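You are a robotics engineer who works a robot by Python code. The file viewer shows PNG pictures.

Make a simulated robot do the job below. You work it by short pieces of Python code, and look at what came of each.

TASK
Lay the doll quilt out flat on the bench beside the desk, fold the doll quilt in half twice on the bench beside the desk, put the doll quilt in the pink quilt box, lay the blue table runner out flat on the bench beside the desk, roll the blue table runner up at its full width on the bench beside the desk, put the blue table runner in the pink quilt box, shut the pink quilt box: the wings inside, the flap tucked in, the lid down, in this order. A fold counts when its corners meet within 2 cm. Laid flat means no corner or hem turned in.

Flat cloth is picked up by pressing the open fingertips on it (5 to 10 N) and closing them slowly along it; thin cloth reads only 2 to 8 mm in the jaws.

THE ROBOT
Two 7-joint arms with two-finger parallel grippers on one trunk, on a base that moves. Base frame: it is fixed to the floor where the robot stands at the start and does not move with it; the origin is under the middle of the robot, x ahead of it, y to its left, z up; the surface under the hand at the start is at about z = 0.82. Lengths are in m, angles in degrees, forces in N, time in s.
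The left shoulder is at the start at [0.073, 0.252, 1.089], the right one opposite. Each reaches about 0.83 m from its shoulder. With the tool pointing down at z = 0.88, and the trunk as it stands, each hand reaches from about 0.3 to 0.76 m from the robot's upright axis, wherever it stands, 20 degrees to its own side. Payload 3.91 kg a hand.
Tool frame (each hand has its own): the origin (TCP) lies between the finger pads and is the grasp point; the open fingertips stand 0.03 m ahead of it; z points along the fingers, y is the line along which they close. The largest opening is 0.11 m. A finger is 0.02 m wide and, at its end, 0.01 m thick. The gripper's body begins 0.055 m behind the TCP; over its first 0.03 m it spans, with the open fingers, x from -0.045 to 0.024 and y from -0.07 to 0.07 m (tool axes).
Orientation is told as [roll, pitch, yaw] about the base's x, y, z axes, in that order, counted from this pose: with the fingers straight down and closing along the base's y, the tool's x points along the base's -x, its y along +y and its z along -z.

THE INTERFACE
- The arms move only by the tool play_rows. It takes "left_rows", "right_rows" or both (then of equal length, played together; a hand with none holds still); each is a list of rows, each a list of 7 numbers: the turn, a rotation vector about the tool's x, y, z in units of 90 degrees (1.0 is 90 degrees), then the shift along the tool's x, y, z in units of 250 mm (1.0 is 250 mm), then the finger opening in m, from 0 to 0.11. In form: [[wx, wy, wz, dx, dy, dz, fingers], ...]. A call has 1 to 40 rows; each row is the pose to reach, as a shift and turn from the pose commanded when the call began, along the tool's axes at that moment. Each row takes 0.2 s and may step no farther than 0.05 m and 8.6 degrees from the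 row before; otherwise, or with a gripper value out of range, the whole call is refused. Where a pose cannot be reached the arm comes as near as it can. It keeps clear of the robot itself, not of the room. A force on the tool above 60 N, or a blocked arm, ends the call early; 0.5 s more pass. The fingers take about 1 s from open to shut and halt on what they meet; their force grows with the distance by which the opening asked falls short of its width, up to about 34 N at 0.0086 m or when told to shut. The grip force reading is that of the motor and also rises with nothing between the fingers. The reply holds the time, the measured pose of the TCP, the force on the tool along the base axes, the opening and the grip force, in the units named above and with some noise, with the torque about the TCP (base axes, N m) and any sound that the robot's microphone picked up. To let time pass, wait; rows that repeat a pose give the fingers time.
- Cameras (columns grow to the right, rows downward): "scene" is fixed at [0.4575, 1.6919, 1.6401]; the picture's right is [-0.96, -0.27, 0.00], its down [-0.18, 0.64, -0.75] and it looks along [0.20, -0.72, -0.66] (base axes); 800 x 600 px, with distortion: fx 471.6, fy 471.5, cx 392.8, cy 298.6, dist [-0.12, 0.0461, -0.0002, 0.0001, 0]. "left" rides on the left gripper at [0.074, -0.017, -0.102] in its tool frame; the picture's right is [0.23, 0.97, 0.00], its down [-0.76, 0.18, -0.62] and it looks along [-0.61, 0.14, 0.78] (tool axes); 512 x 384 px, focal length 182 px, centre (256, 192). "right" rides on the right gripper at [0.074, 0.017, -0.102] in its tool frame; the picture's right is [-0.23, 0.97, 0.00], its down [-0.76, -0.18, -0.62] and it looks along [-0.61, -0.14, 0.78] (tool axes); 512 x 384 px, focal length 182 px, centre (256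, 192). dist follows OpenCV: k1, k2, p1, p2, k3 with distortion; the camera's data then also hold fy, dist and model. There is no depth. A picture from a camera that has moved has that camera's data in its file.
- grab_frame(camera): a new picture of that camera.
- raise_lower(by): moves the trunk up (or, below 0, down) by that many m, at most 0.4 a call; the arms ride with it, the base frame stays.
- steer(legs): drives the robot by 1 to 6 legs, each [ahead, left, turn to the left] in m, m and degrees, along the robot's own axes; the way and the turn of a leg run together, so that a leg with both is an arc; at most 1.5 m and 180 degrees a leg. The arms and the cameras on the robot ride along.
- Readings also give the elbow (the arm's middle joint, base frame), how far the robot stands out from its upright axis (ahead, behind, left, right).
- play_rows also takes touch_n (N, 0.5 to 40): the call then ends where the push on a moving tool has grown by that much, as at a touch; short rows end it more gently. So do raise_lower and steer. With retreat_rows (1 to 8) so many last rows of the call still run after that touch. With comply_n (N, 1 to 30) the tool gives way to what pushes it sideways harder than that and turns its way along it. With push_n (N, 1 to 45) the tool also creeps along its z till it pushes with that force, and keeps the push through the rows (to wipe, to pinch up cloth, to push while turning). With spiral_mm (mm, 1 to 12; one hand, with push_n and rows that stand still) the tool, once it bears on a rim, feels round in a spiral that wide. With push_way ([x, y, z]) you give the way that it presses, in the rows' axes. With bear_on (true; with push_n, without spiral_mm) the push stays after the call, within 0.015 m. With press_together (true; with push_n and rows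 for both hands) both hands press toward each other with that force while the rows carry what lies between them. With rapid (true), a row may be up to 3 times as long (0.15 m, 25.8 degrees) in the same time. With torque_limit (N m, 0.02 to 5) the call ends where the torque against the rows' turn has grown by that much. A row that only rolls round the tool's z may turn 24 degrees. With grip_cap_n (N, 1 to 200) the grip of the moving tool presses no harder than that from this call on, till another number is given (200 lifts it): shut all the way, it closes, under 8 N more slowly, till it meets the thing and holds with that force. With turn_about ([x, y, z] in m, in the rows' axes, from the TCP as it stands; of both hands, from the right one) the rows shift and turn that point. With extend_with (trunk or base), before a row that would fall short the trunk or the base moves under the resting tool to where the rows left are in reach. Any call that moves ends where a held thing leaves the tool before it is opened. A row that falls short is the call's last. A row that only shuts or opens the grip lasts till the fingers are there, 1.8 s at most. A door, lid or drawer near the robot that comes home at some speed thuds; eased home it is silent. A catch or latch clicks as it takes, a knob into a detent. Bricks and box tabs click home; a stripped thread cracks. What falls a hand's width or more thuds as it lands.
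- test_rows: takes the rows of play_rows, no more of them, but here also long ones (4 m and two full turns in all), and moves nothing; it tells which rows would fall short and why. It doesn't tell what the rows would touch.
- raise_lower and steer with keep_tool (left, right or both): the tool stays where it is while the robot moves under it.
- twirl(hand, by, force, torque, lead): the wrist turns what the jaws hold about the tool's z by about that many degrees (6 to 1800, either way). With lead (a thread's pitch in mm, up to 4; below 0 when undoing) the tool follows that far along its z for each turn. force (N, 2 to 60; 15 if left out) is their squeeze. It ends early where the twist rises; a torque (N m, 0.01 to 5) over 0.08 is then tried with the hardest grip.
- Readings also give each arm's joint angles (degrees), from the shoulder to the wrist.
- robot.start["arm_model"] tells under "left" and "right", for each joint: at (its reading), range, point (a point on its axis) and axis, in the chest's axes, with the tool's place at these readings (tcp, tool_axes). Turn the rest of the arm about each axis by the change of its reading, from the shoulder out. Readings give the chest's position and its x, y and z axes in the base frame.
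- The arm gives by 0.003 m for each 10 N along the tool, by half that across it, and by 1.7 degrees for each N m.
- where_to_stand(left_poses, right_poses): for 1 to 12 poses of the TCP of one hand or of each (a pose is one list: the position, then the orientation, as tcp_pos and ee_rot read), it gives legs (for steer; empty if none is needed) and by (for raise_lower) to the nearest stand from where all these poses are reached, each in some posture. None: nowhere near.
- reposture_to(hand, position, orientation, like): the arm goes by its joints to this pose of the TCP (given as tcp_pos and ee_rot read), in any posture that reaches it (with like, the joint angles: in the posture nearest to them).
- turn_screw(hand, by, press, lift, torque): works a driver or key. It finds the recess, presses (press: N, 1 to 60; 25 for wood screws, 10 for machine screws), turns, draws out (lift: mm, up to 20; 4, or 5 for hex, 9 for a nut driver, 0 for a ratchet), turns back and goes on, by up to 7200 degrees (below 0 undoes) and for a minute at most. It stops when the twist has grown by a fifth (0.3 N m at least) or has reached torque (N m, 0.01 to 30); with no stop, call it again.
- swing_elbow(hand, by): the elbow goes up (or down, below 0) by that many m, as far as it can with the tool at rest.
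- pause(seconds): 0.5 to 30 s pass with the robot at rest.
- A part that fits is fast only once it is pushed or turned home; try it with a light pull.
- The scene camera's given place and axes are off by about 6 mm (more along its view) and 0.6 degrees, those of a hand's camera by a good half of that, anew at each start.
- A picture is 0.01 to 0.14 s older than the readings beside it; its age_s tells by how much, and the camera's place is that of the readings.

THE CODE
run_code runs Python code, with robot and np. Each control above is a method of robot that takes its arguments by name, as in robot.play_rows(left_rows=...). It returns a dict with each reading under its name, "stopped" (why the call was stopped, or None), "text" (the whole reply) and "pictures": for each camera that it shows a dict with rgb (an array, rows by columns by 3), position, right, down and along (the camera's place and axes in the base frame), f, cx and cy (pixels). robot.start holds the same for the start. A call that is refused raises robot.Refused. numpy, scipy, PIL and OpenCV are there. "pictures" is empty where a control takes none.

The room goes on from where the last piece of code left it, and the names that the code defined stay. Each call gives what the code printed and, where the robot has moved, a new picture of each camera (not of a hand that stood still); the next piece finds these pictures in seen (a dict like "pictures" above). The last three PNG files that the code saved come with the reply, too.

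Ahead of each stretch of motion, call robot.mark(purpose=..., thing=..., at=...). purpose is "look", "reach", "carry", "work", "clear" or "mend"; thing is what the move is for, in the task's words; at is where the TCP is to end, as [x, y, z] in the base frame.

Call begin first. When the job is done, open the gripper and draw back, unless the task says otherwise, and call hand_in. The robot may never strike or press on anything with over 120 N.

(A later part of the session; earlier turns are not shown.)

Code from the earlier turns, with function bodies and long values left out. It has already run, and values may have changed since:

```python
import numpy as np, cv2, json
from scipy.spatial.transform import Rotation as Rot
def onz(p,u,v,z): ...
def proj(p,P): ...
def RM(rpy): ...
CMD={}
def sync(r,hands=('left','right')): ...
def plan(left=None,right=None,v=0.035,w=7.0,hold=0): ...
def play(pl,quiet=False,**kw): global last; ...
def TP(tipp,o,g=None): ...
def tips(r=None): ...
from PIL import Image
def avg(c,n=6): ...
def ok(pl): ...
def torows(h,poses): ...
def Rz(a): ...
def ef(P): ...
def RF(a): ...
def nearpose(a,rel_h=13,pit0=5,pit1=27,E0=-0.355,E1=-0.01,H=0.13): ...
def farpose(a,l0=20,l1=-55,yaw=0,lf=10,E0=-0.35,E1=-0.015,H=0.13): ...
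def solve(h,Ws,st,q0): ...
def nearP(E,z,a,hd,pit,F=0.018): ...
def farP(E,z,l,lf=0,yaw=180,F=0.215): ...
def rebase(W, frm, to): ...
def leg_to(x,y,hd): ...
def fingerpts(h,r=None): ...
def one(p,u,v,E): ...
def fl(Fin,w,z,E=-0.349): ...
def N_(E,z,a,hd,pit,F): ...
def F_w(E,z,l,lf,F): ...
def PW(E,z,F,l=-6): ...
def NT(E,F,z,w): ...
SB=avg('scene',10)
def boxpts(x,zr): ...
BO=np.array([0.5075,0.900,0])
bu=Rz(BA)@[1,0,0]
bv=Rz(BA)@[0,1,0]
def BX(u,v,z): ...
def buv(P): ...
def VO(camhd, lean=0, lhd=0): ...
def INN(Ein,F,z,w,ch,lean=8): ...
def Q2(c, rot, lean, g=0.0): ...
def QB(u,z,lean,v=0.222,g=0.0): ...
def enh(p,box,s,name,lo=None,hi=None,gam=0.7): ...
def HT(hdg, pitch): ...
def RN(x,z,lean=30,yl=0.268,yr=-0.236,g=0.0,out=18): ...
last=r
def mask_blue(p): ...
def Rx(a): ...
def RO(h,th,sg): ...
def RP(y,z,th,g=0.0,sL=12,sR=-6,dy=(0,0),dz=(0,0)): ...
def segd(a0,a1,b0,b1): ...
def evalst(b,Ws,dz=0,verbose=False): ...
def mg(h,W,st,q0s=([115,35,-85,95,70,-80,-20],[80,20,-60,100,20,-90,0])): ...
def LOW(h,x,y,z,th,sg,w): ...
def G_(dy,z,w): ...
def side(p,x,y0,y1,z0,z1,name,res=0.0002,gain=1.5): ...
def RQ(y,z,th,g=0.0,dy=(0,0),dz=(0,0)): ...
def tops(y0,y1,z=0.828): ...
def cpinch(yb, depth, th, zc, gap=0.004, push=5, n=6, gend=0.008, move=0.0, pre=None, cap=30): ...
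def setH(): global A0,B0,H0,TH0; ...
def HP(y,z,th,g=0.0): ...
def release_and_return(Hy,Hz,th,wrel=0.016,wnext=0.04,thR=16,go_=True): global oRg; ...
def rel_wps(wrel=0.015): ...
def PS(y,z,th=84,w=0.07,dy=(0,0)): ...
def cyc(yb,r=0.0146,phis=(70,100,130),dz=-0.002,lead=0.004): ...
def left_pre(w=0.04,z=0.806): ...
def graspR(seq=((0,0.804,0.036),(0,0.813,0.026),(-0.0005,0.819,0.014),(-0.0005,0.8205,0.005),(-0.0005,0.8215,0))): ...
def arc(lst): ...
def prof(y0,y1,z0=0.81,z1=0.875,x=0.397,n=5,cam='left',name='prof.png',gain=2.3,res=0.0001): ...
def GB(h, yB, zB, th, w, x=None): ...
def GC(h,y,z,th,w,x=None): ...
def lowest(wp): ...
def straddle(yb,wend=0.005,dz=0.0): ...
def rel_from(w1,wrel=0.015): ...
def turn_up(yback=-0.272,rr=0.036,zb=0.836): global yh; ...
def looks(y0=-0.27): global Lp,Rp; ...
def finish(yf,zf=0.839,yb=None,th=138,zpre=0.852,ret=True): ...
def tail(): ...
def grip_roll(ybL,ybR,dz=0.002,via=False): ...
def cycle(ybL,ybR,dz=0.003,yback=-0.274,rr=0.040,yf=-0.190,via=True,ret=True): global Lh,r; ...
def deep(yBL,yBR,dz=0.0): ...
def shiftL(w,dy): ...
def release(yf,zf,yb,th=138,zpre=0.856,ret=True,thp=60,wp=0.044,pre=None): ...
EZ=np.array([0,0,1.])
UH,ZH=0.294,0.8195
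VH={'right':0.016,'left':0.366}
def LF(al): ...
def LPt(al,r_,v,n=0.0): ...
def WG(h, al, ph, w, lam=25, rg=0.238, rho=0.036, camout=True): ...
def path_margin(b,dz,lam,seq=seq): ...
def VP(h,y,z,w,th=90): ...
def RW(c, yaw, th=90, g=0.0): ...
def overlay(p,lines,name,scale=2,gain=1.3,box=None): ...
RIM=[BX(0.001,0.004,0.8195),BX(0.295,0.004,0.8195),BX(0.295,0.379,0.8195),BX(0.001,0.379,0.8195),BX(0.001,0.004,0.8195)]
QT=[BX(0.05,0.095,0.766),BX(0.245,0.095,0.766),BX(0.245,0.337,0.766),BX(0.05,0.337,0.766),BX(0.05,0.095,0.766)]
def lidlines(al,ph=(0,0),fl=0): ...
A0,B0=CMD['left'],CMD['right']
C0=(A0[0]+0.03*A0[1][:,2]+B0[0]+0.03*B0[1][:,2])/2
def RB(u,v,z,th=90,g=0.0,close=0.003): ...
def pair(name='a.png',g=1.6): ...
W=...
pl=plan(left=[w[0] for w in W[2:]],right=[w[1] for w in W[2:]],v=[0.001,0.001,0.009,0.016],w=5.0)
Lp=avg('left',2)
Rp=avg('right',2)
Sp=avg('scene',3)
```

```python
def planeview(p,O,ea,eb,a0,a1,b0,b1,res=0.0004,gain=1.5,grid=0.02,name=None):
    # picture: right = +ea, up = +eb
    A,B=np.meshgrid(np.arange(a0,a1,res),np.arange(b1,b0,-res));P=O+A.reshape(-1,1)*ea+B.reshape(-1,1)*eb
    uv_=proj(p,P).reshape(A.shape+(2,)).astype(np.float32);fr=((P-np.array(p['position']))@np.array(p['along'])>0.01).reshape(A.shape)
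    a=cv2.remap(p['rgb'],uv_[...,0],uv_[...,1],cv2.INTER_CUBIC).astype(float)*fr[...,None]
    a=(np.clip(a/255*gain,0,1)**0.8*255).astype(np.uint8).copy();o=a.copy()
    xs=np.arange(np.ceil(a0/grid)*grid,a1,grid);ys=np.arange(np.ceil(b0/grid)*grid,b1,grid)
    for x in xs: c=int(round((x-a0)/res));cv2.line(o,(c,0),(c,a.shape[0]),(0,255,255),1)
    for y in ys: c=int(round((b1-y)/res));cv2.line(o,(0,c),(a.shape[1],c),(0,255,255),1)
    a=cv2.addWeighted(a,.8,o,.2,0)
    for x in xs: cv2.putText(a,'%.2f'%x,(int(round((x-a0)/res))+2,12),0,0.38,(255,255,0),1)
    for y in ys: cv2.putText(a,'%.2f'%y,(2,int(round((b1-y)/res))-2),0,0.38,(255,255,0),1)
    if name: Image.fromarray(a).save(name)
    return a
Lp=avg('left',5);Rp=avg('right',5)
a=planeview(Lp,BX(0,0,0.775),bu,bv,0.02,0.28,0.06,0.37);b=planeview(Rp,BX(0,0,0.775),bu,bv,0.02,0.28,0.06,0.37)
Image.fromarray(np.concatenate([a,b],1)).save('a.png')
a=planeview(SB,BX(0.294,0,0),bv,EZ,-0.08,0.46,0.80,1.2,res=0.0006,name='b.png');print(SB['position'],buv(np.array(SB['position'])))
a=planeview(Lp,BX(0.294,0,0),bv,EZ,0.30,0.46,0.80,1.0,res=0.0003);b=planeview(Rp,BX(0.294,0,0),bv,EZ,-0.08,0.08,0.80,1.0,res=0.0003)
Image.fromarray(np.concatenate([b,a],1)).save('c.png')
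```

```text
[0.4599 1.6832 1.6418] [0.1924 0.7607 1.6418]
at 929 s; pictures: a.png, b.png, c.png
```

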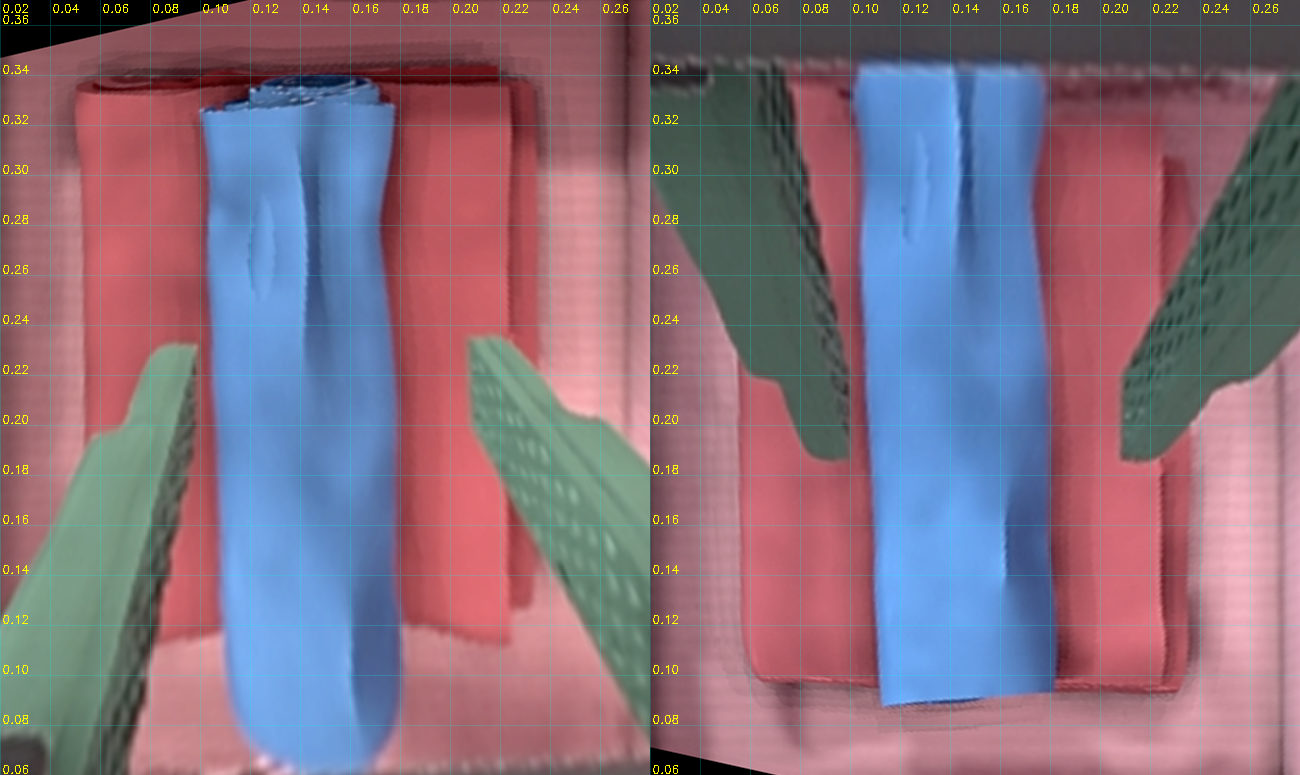

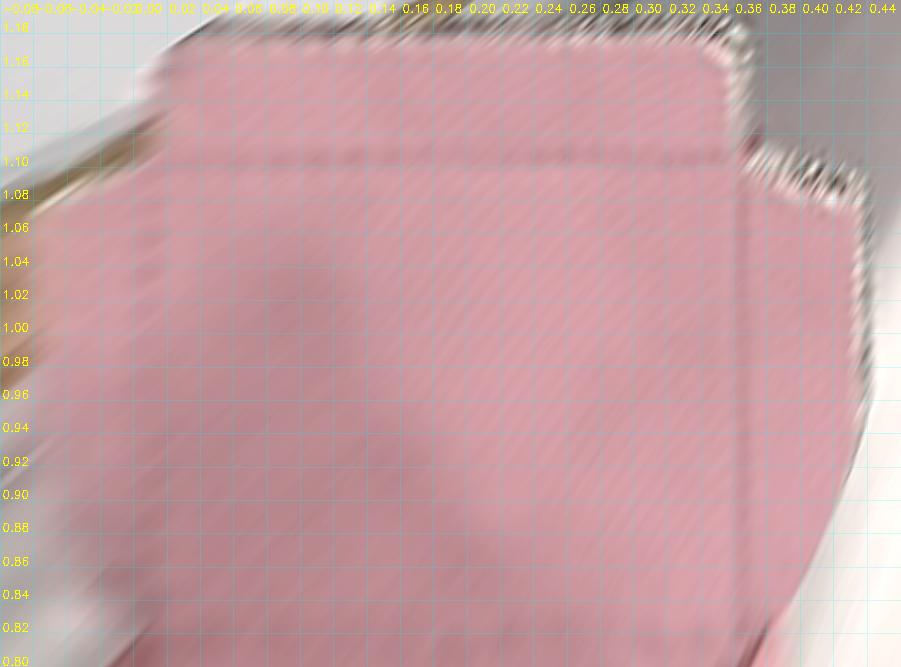

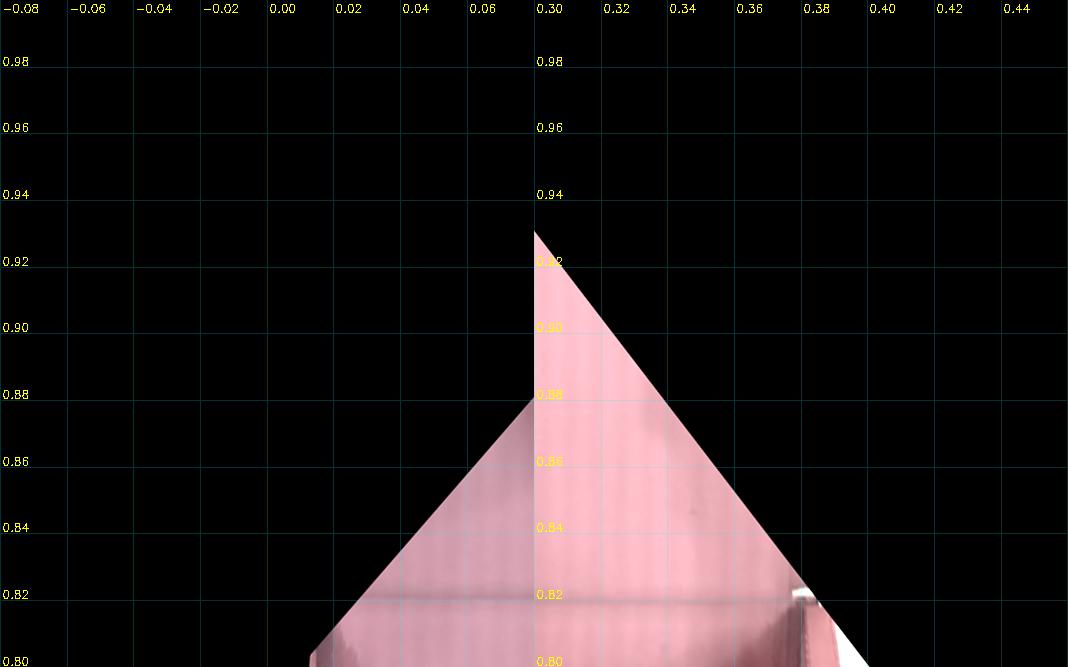

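```python
LAM=20
def WP(al,ph,w,back=0.0,out=0.0,tilt=0.0):
    res=[]
    for h in('left','right'):
        p,o,_=WG(h,al,ph,w,LAM);t=p+0.03*o[:,2];s=bv*(1 if h=='left' else -1)
        o2=Rot.from_rotvec(-bv*np.radians(tilt)).as_matrix()@o
        res.append(TP(t-back*o2[:,2]+out*s,o2,w))
    return tuple(res)
print(WP(90,0,0,tilt=10)[0][1][:,2]@bu)
def mid(u,dv,z,w,tilt):
    e=WP(90,0,w,tilt=tilt);return tuple(TP(BX(u,VH[h]+s*dv,z),e[i][1],w) for i,(h,s) in enumerate((('left',1),('right',-1))))
for tilt in(0,8,14):
    W=[mid(0.16,-0.02,0.98,0.06,10),mid(0.21,0.05,1.105,0.06,tilt+4),WP(90,0,0.06,back=0.055,tilt=tilt),WP(90,0,0.06,tilt=tilt),WP(86,0,0.02,tilt=tilt/3),WP(82,0,0),WP(79,30,0),WP(76,60,0),WP(72,95,0),WP(55,95,0),WP(38,95,0),WP(20,95,0)]
    print(tilt,robot.test_rows(left_rows=torows('left',[w[0] for w in W]),right_rows=torows('right',[w[1] for w in W]))['text'][:700])
```

```text
0.16317591116653485
0 left hand would fall short: row 3, 4 (row 3: the arm is stretched; short by 0.015 m and 1.0 degrees; another posture of the arm reaches the last pose; with extend_with the robot looks for a place from which the rows are in reach)
right hand would fall short: row 3, 4 (row 3: the arm is stretched; short by 0.006 m and 0.0 degrees; another posture of the arm reaches the last pose; with extend_with the robot looks for a place from which the rows are in reach)
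8 every row is in reach
14 every row is in reach
at 929 s; pictures: scene
```

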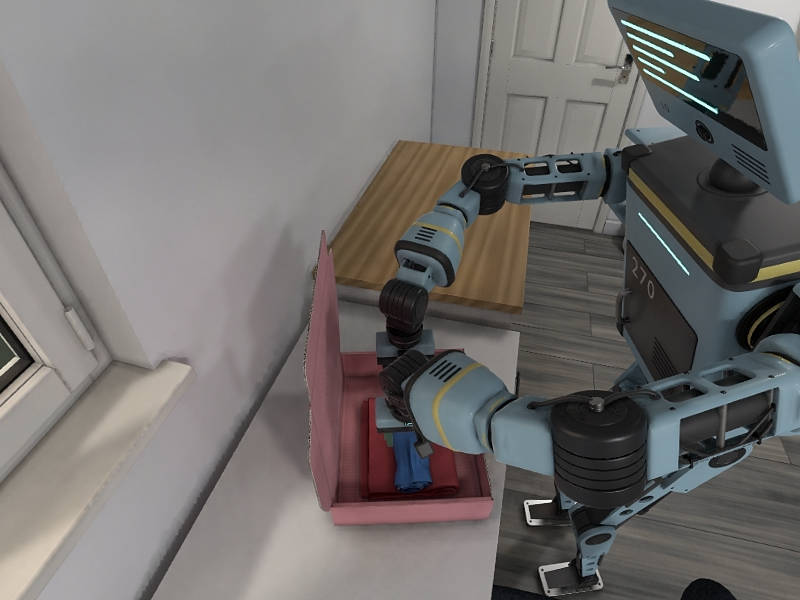

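```python
W=[mid(0.16,-0.02,0.98,0.06,8),mid(0.21,0.05,1.105,0.06,12),WP(90,0,0.06,back=0.05,tilt=9)]
robot.mark(purpose='reach',thing='pink quilt box wings',at=[float(x) for x in WP(90,0,0.06,tilt=9)[1][0]])
pl=plan(left=[w[0] for w in W],right=[w[1] for w in W],v=[0.028,0.032,0.02],w=6.0);print(len(pl['left']))
if ok(pl): r=play(pl)
Lp=avg('left',3);Rp=avg('right',3);Sp=avg('scene',3)
a=overlay(Lp,[RIM]+lidlines(90),'a.png');b=overlay(Rp,[RIM]+lidlines(90),'b.png')
```

```text
15
every row is in reach
t 932.9 stopped: None
  left [0.646, 1.3938, 1.132] [9.5, -19.8, -75.9] F [-0.8, -0.2, -0.5] w 0.0608 gf 0.0 q [117.0, 24.9, -99.1, 40.8, 117.2, -81.2, -77.1]
  right [0.7847, 0.9391, 1.1344] [-10.2, -19.8, 111.2] F [-1.0, 0.6, -0.8] w 0.06 gf 0.1 q [117.2, 26.6, -97.6, 47.7, 114.8, -79.1, -71.6]
  | left joints allow a turn about the tool's z of: [90.0, -260.0]
  | right joints allow a turn about the tool's z of: [250.0, -100.0]
  | stops so far: 1
at 933 s; pictures: scene, right, left, a.png, b.png
```

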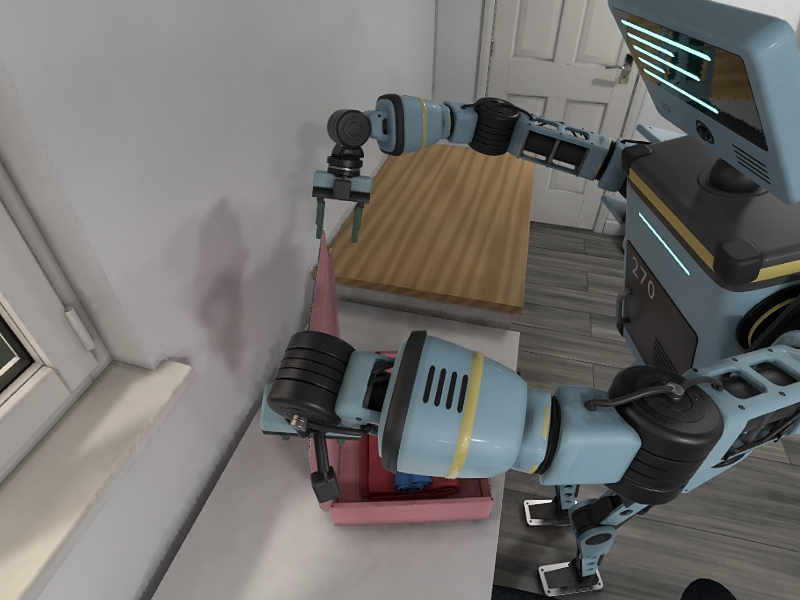

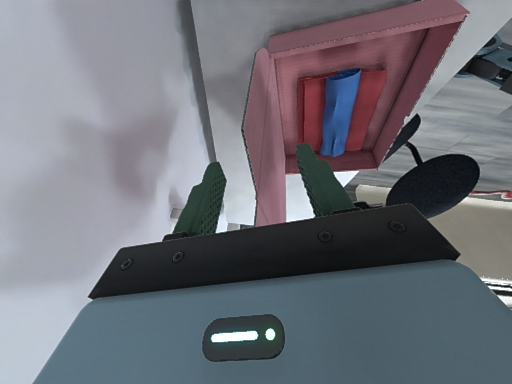

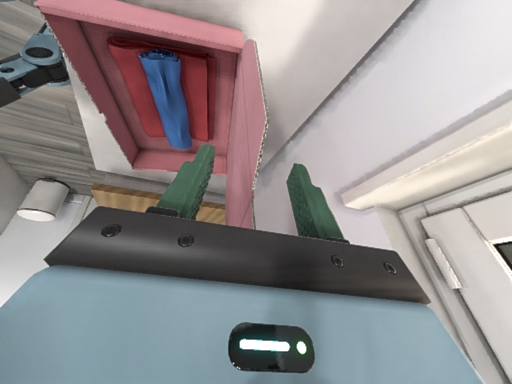

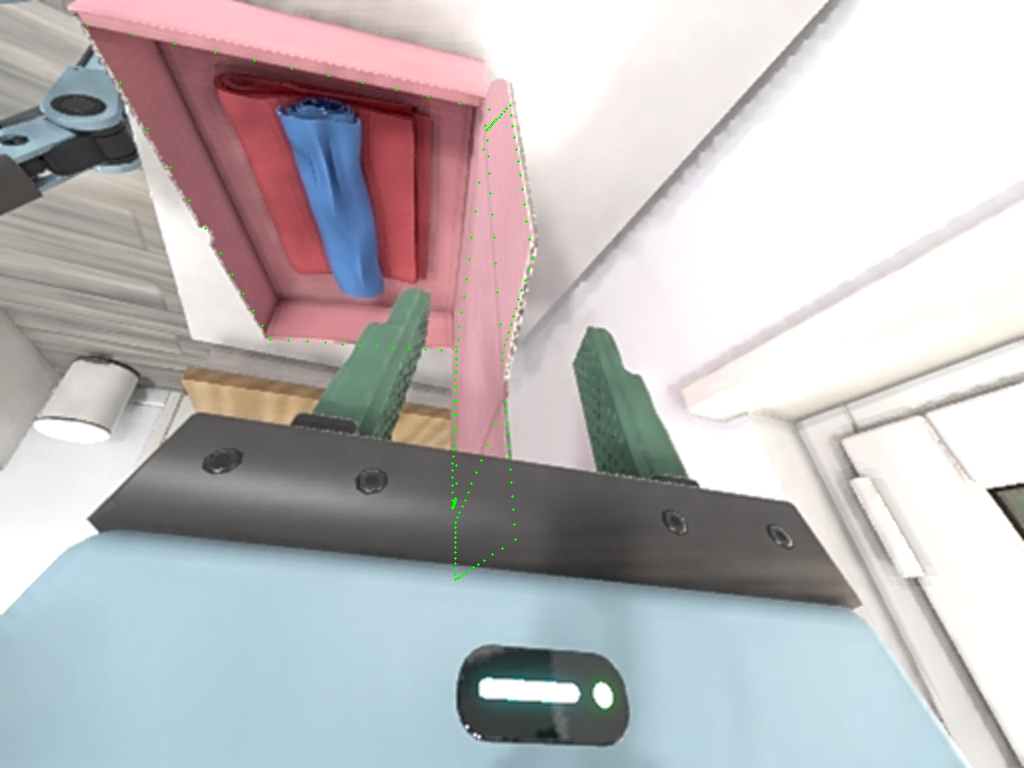

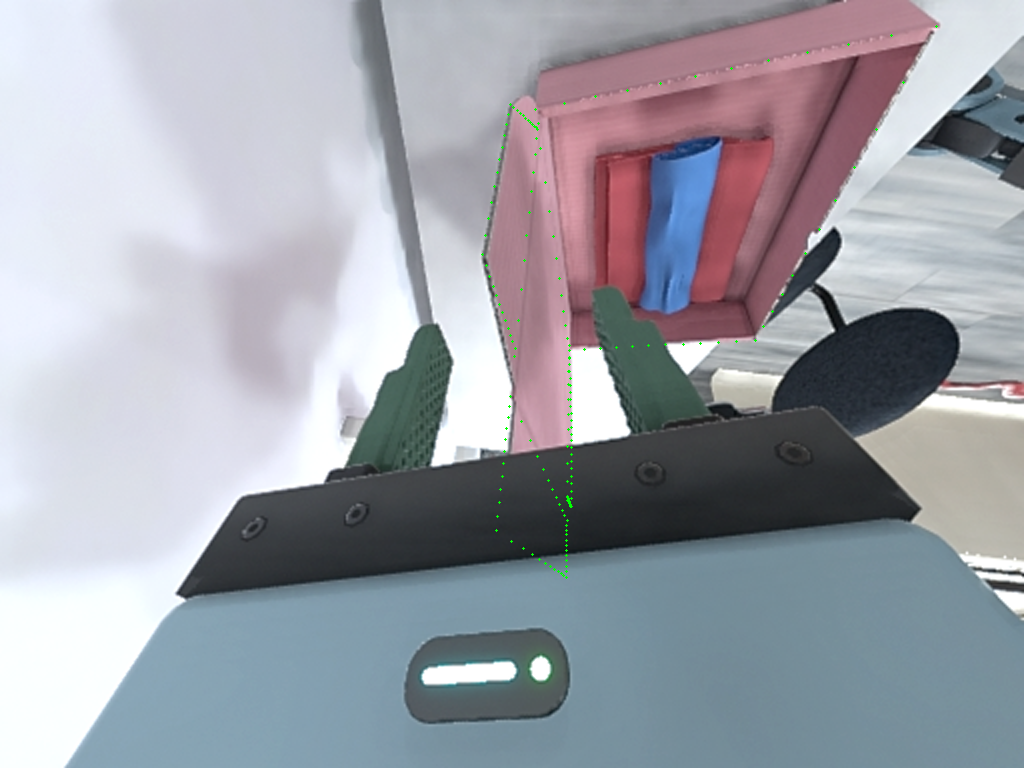

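```python
W=[WP(90,0,0.045,tilt=8),WP(90,0,0.010,tilt=7.5),WP(86.5,0,0.007,tilt=3.7),WP(83,0,0.005),WP(83,0,0.0)]
pl=plan(left=[w[0] for w in W],right=[w[1] for w in W],v=[0.012,0.004,0.007,0.007,0.004],w=4.0,hold=2);print(len(pl['left']))
if ok(pl): r=play(pl,grip_cap_n=9)
def FM(r=None):
    r=r or last
    for h in('left','right'):
        F=np.array(r.get(h+'_mean force',r[h+'_force']));M=np.array(r[h+'_moment']);print(h,'F uvz',np.round([F@bu,F@bv,F[2]],1),'M uvz',np.round([M@bu,M@bv,M[2]],2),'tips',buv(tips(r)[h]),r[h+'_gripper_width'])
FM()
Lp=avg('left',2);Rp=avg('right',2)
a=overlay(Lp,[RIM]+lidlines(83),None);b=overlay(Rp,[RIM]+lidlines(83),None);Image.fromarray(np.concatenate([a[:500,:800],b[:500,224:]],1)).save('a.png')
```

```text
16
every row is in reach
t 937.4 stopped: None
  left [0.6321, 1.3713, 1.0831] [7.7, -19.7, -75.0] F [-0.1, -0.7, 0.0] w 0.0028 gf 11.5 q [114.1, 29.3, -101.2, 53.6, 116.0, -74.6, -70.3]
  right [0.7616, 0.9489, 1.0852] [-8.1, -19.9, 110.1] F [1.3, -0.3, 2.8] w 0.0028 gf 11.0 q [114.0, 29.7, -99.5, 57.4, 113.8, -73.8, -66.0]
  | left joints allow a turn about the tool's z of: [100.0, -250.0]
  | right joints allow a turn about the tool's z of: [250.0, -100.0]
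  | stops so far: 1
left F uvz [0.1 0.  0.3] M uvz [-0.03 -0.01 -0.05] tips [0.2654 0.4011 1.0551] 0.0028
right F uvz [ 1.1 -0.5  1.1] M uvz [-0.04  0.05 -0.04] tips [ 0.2607 -0.0203  1.0573] 0.0028
at 937 s; pictures: scene, right, left, a.png
```

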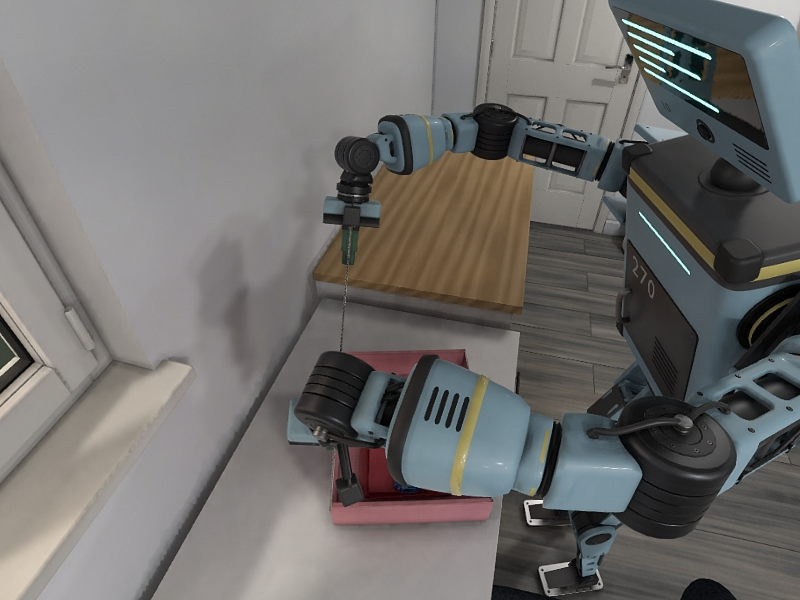

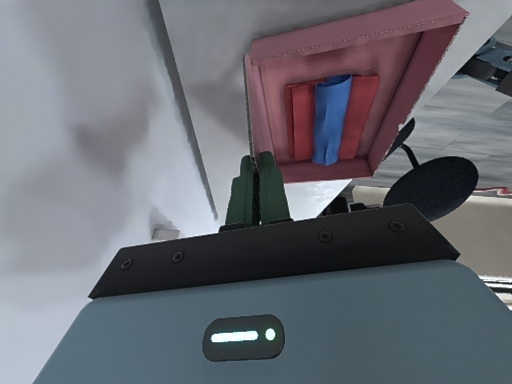

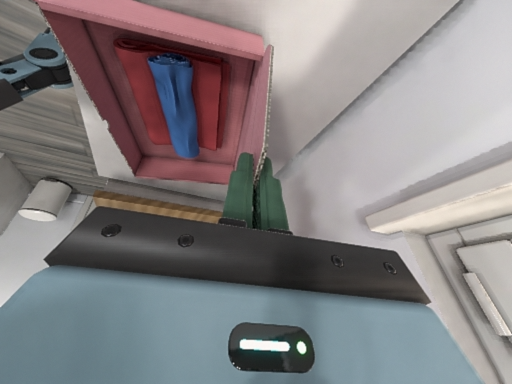

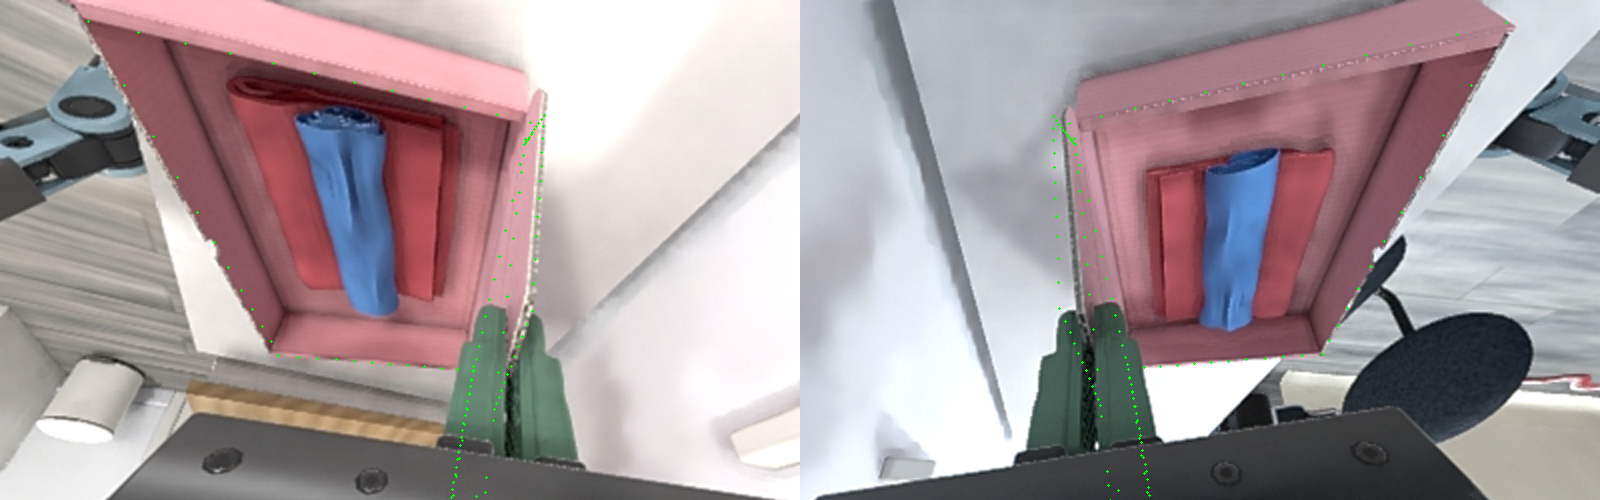

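```python
ph=np.linspace(0,95,8)[1:];al=np.linspace(83,73,8)[1:]
W=[WP(a,p,0) for a,p in zip(al,ph)]
robot.mark(purpose='work',thing='pink quilt box wings',at=[float(x) for x in W[-1][1][0]])
pl=plan(left=[w[0] for w in W[:4]],right=[w[1] for w in W[:4]],v=0.01,w=5.0,hold=2)
if ok(pl): r=play(pl,quiet=True);FM();print(r['stopped'])
big=max(np.abs(r[h+'_force']).max() for h in('left','right'))
if r['stopped'] is None and big<10:
    pl=plan(left=[w[0] for w in W[4:]],right=[w[1] for w in W[4:]],v=0.01,w=5.0,hold=2)
    if ok(pl): r=play(pl);FM()
Lp=avg('left',2);Rp=avg('right',2);Sp=avg('scene',2)
L=[RIM]+lidlines(73,(95,95))
a=overlay(Lp,L,None);b=overlay(Rp,L,None);Image.fromarray(np.concatenate([a[:500,112:912],b[:500,112:912]],1)).save('a.png')
```

```text
every row is in reach
left F uvz [1.1 6.  2.6] M uvz [ 0.11 -0.07  0.  ] tips [0.2125 0.388  1.0471] 0.0029
right F uvz [-0.6 -3.3  1.3] M uvz [0.05 0.   0.16] tips [ 0.2069 -0.0041  1.0463] 0.0029
None
every row is in reach
t 942.6 stopped: None
  left [0.5606, 1.2979, 1.0612] [-1.6, -37.3, 23.6] F [-2.7, 6.4, 5.4] w 0.0029 gf 10.1 q [125.8, 36.8, -117.9, 108.9, 61.1, -62.4, 88.1]
  right [0.6595, 0.9676, 1.0613] [2.1, -37.7, 11.3] F [0.6, -5.9, 1.9] w 0.0029 gf 10.1 q [122.1, 35.8, -113.0, 109.6, 59.0, -66.6, 89.8]
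  | left joints allow a turn about the tool's z of: [270.0, -90.0]
  | right joints allow a turn about the tool's z of: [90.0, -270.0]
  | stops so far: 1
left F uvz [-0.7  7.   6.2] M uvz [ 0.13 -0.07  0.12] tips [0.1895 0.364  1.0373] 0.0029
right F uvz [-0.9 -5.7  2.5] M uvz [ 0.07 -0.16 -0.08] tips [0.1837 0.0173 1.0376] 0.0029
at 943 s; pictures: scene, right, left, a.png
```

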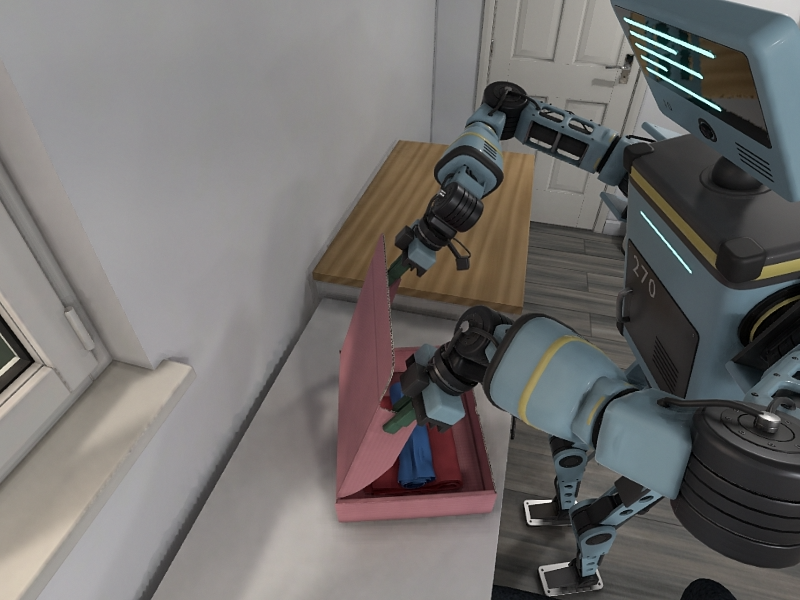

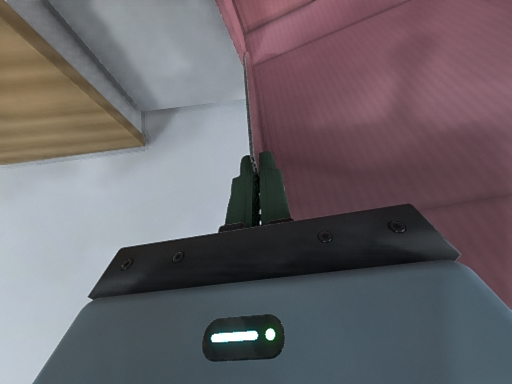

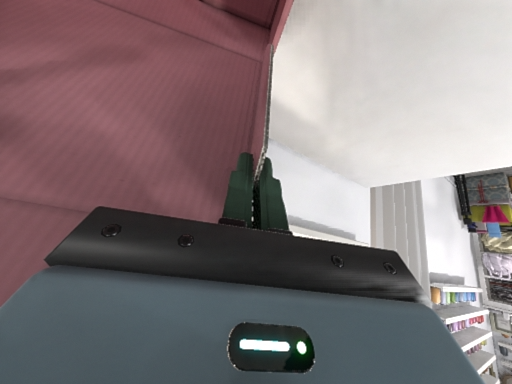

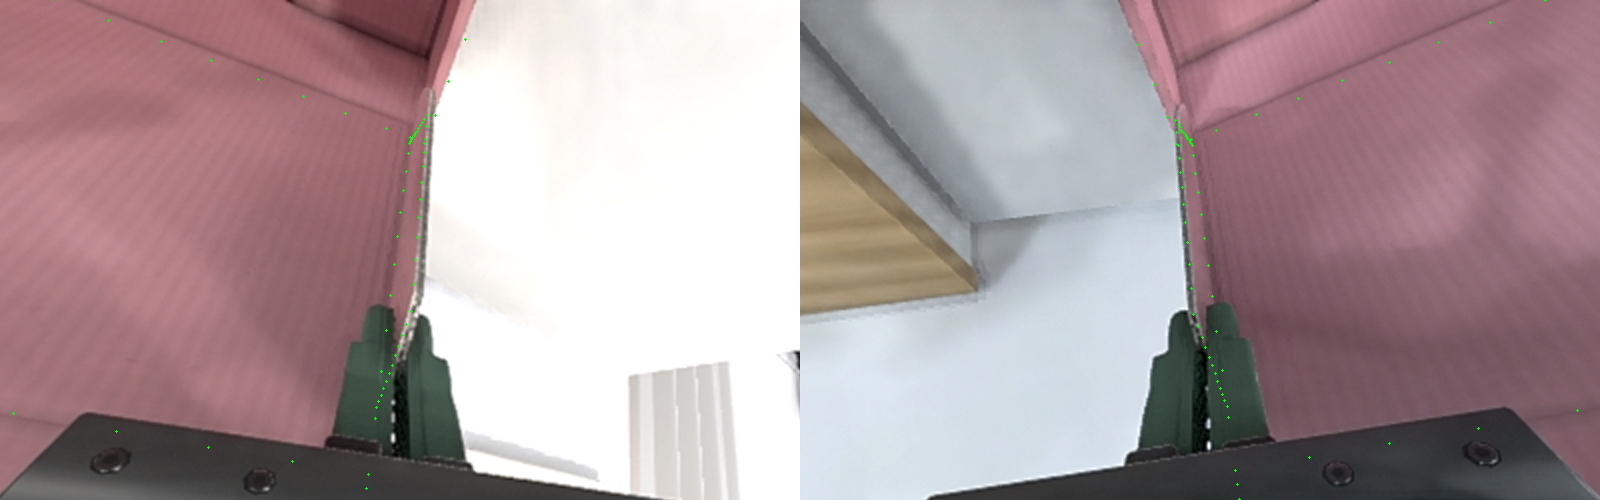

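```python
Sp=avg('scene',5)
overlay(Sp,[RIM]+lidlines(73,(95,95)),'a.png',scale=4,box=(310,220,520,535));
a=overlay(SB,[RIM],None,scale=6,box=(320,470,510,535));b=overlay(Sp,[RIM],None,scale=6,box=(320,470,510,535));Image.fromarray(np.concatenate([a,b],0)).save('b.png')
Lp=avg('left',5);Rp=avg('right',5)
a=overlay(Lp,[RIM],None,scale=6,box=(225,0,325,110),gain=1.6);b=overlay(Rp,[RIM],None,scale=6,box=(200,0,300,110),gain=1.6);Image.fromarray(np.concatenate([a,b],1)).save('c.png')
```

```text
at 943 s; pictures: a.png, b.png, c.png
```

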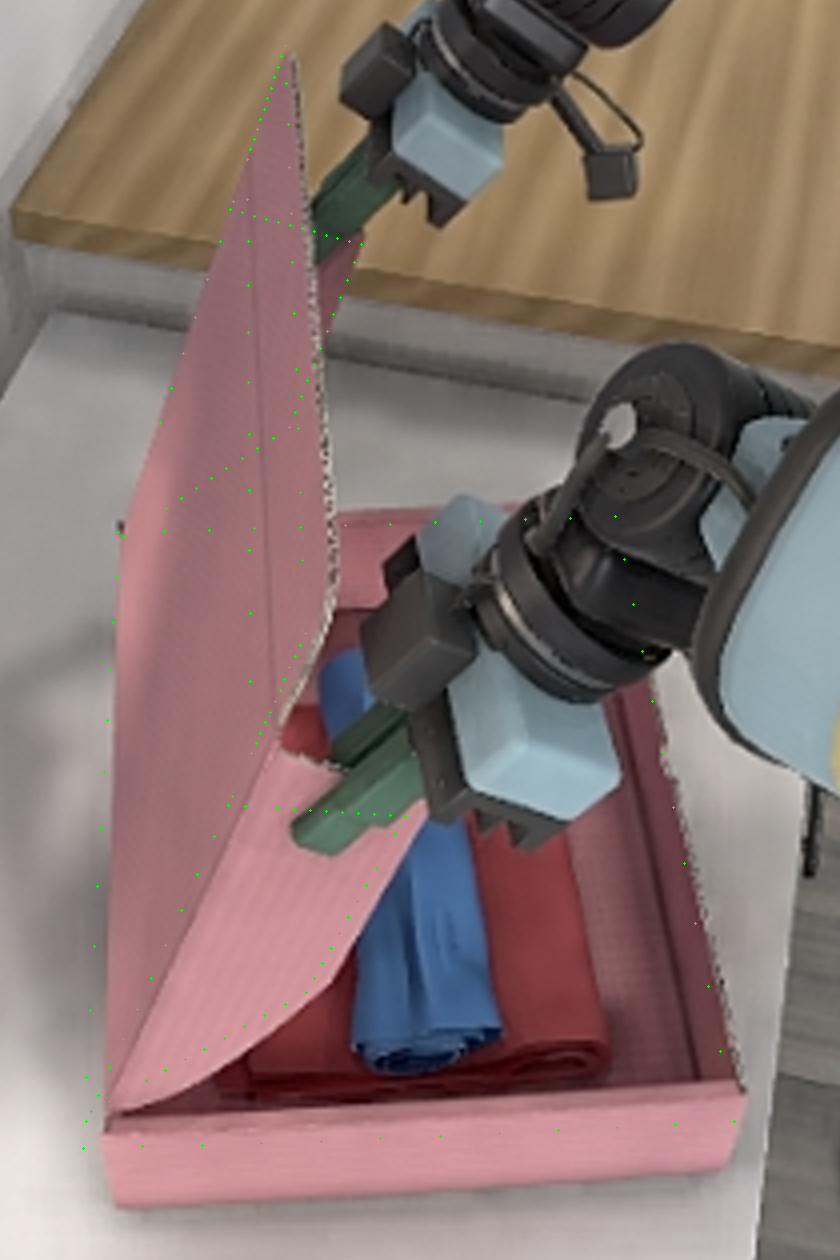

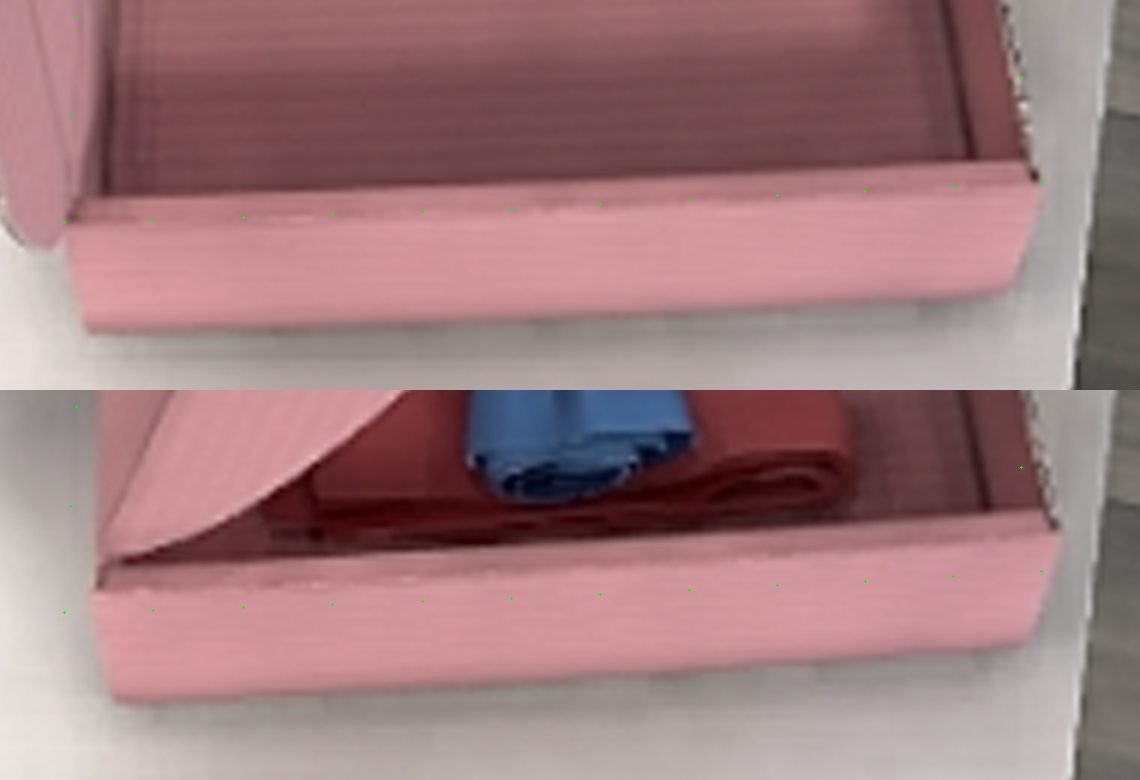

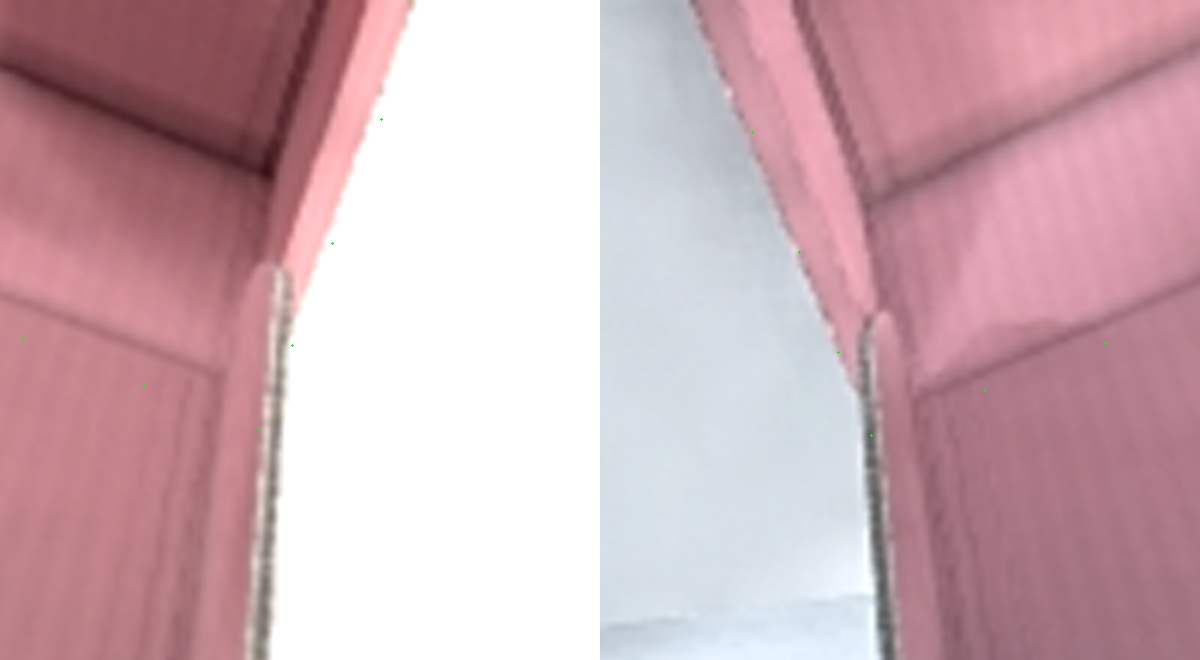

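```python
old=[(331.3,507.0,.8195),(493.3,500.5,.8195),(334.5,525.0,.739),(488.8,518.0,.739),(340.7,352.7,.8195)]
new=[(335.2,503.7,.8195),(496.8,493.3,.8195),(338.8,522.0,.739),(492.5,512.2,.739),(340.0,350.75,.8195)]
for o,n in zip(old,new):
    a=buv(onz(SB,o[0]-.5,o[1]-.5,o[2]));b=buv(onz(Sp,n[0]-.5,n[1]-.5,n[2]));print(a,b,b-a)
a=overlay(SB,[RIM],None,scale=8,box=(325,335,475,370));b=overlay(Sp,[RIM],None,scale=8,box=(325,335,475,370));Image.fromarray(np.concatenate([a,b],0)).save('b.png')
for h in('left','right'):
    print(h,buv(CMD[h][0]+0.03*CMD[h][1][:,2]),buv(tips()[h]),Rot.from_matrix(RM(last[h+'_ee_rot'])@CMD[h][1].T).as_rotvec(degrees=True).round(2))
```

```text
[0.2941 0.3787 0.8195] [0.2873 0.3727 0.8195] [-0.0068 -0.006   0.    ]
[0.0015 0.3794 0.8195] [-0.0074  0.366   0.8195] [-0.0089 -0.0134  0.    ]
[0.296  0.3778 0.739 ] [0.288  0.3721 0.739 ] [-0.008  -0.0057  0.    ]
[-0.0019  0.3771  0.739 ] [-0.0112  0.3659  0.739 ] [-0.0093 -0.0112  0.    ]
[0.2927 0.0027 0.8195] [ 0.2946 -0.0037  0.8195] [ 0.0019 -0.0064  0.    ]
left [0.1901 0.3629 1.0366] [0.1895 0.364  1.0373] [ 0.32 -0.27  0.19]
right [0.1901 0.0191 1.0366] [0.1837 0.0173 1.0376] [ 0.37 -0.72 -0.32]
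at 943 s; pictures: b.png
```

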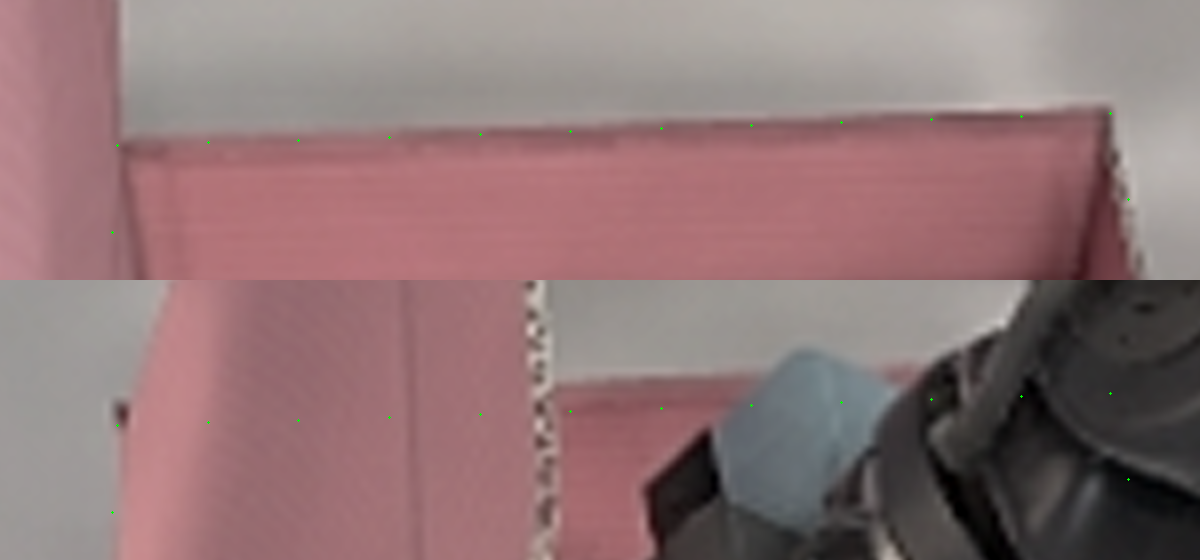

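```python
BO0,bu0,bv0=BO.copy(),bu.copy(),bv.copy()
def setbox(Pl,dyaw):
    # Pl: back-left rim corner in the base frame
    global BO,bu,bv,RIM
    bu=Rz(dyaw)@bu0;bv=Rz(dyaw)@bv0;BO=np.array([Pl[0],Pl[1],0])-0.295*bu-0.379*bv
    RIM=[BX(0.001,0.004,0.8195),BX(0.295,0.004,0.8195),BX(0.295,0.379,0.8195),BX(0.001,0.379,0.8195),BX(0.001,0.004,0.8195)]
setbox(BX(0.295-0.0073,0.379-0.0062,0),1.3)
def rotw(w,P,ax,deg):
    Q=Rot.from_rotvec(np.array(ax)*np.radians(deg)).as_matrix();return (P+Q@(w[0]-P),Q@w[1],w[2])
def lid_move(w,dal): return rotw(w,BX(UH,0,ZH),bv,dal)
t=lid_move((LPt(73,0.2,0.1),np.eye(3),0),-10);print(buv(t[0]),buv(LPt(63,0.2,0.1)))
cur={h:CMD[h] for h in('left','right')};rh,nh=LF(73)
def wing_more(h,w,d):
    t=w[0]+0.03*w[1][:,2];P=t-0.036*nh
    return rotw(w,P,rh,d if h=='left' else -d)
for h in cur: print(h,buv(cur[h][0]),buv(wing_more(h,cur[h],7)[0]))
W={h:[lid_move(wing_more(h,cur[h],d),da) for d,da in((3.5,-3),(7,-7),(7,-14),(7,-21))] for h in cur}
robot.mark(purpose='work',thing='pink quilt box lid',at=[float(x) for x in lid_move(cur['right'],-53)[0]])
pl=plan(left=W['left'],right=W['right'],v=0.011,w=4.0,hold=2)
if ok(pl): r=play(pl);FM()
Lp=avg('left',3);Rp=avg('right',3);Sp=avg('scene',3)
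a=overlay(Lp,[RIM],None,scale=4,box=(200,0,340,180),gain=1.6);b=overlay(Rp,[RIM],None,scale=4,box=(180,0,320,180),gain=1.6);Image.fromarray(np.concatenate([a,b],1)).save('c.png')
overlay(Sp,[RIM]+lidlines(52,(102,102)),'a.png',scale=3,box=(310,240,540,535));
```

```text
[0.2032 0.1    0.9977] [0.2032 0.1    0.9977]
left [0.1792 0.3708 1.0606] [0.1796 0.3652 1.0607]
right [0.1714 0.0289 1.0606] [0.1719 0.0346 1.0607]
every row is in reach
t 945.6 stopped: None
  left [0.4883, 1.2658, 1.0043] [-13.1, -57.2, 38.8] F [-2.3, 6.9, 4.1] w 0.0029 gf 9.4 q [114.9, 36.7, -124.4, 130.0, 19.1, -84.0, 126.1]
  right [0.5877, 0.9481, 1.0002] [15.6, -57.0, -5.5] F [3.2, -5.5, 0.5] w 0.0033 gf 9.9 q [110.3, 35.9, -120.3, 129.7, 17.4, -86.6, 125.4]
  | left joints allow a turn about the tool's z of: [320.0, -150.0]
  | right joints allow a turn about the tool's z of: [150.0, -320.0]
  | stops so far: 1
left F uvz [-0.2  7.6  4.2] M uvz [ 0.09 -0.17  0.19] tips [0.1251 0.3669 0.9885] 0.0029
right F uvz [-0.1 -7.3 -0.3] M uvz [ 0.12 -0.11 -0.18] tips [0.1158 0.0295 0.9845] 0.0033
at 946 s; pictures: scene, right, left, c.png, a.png
```

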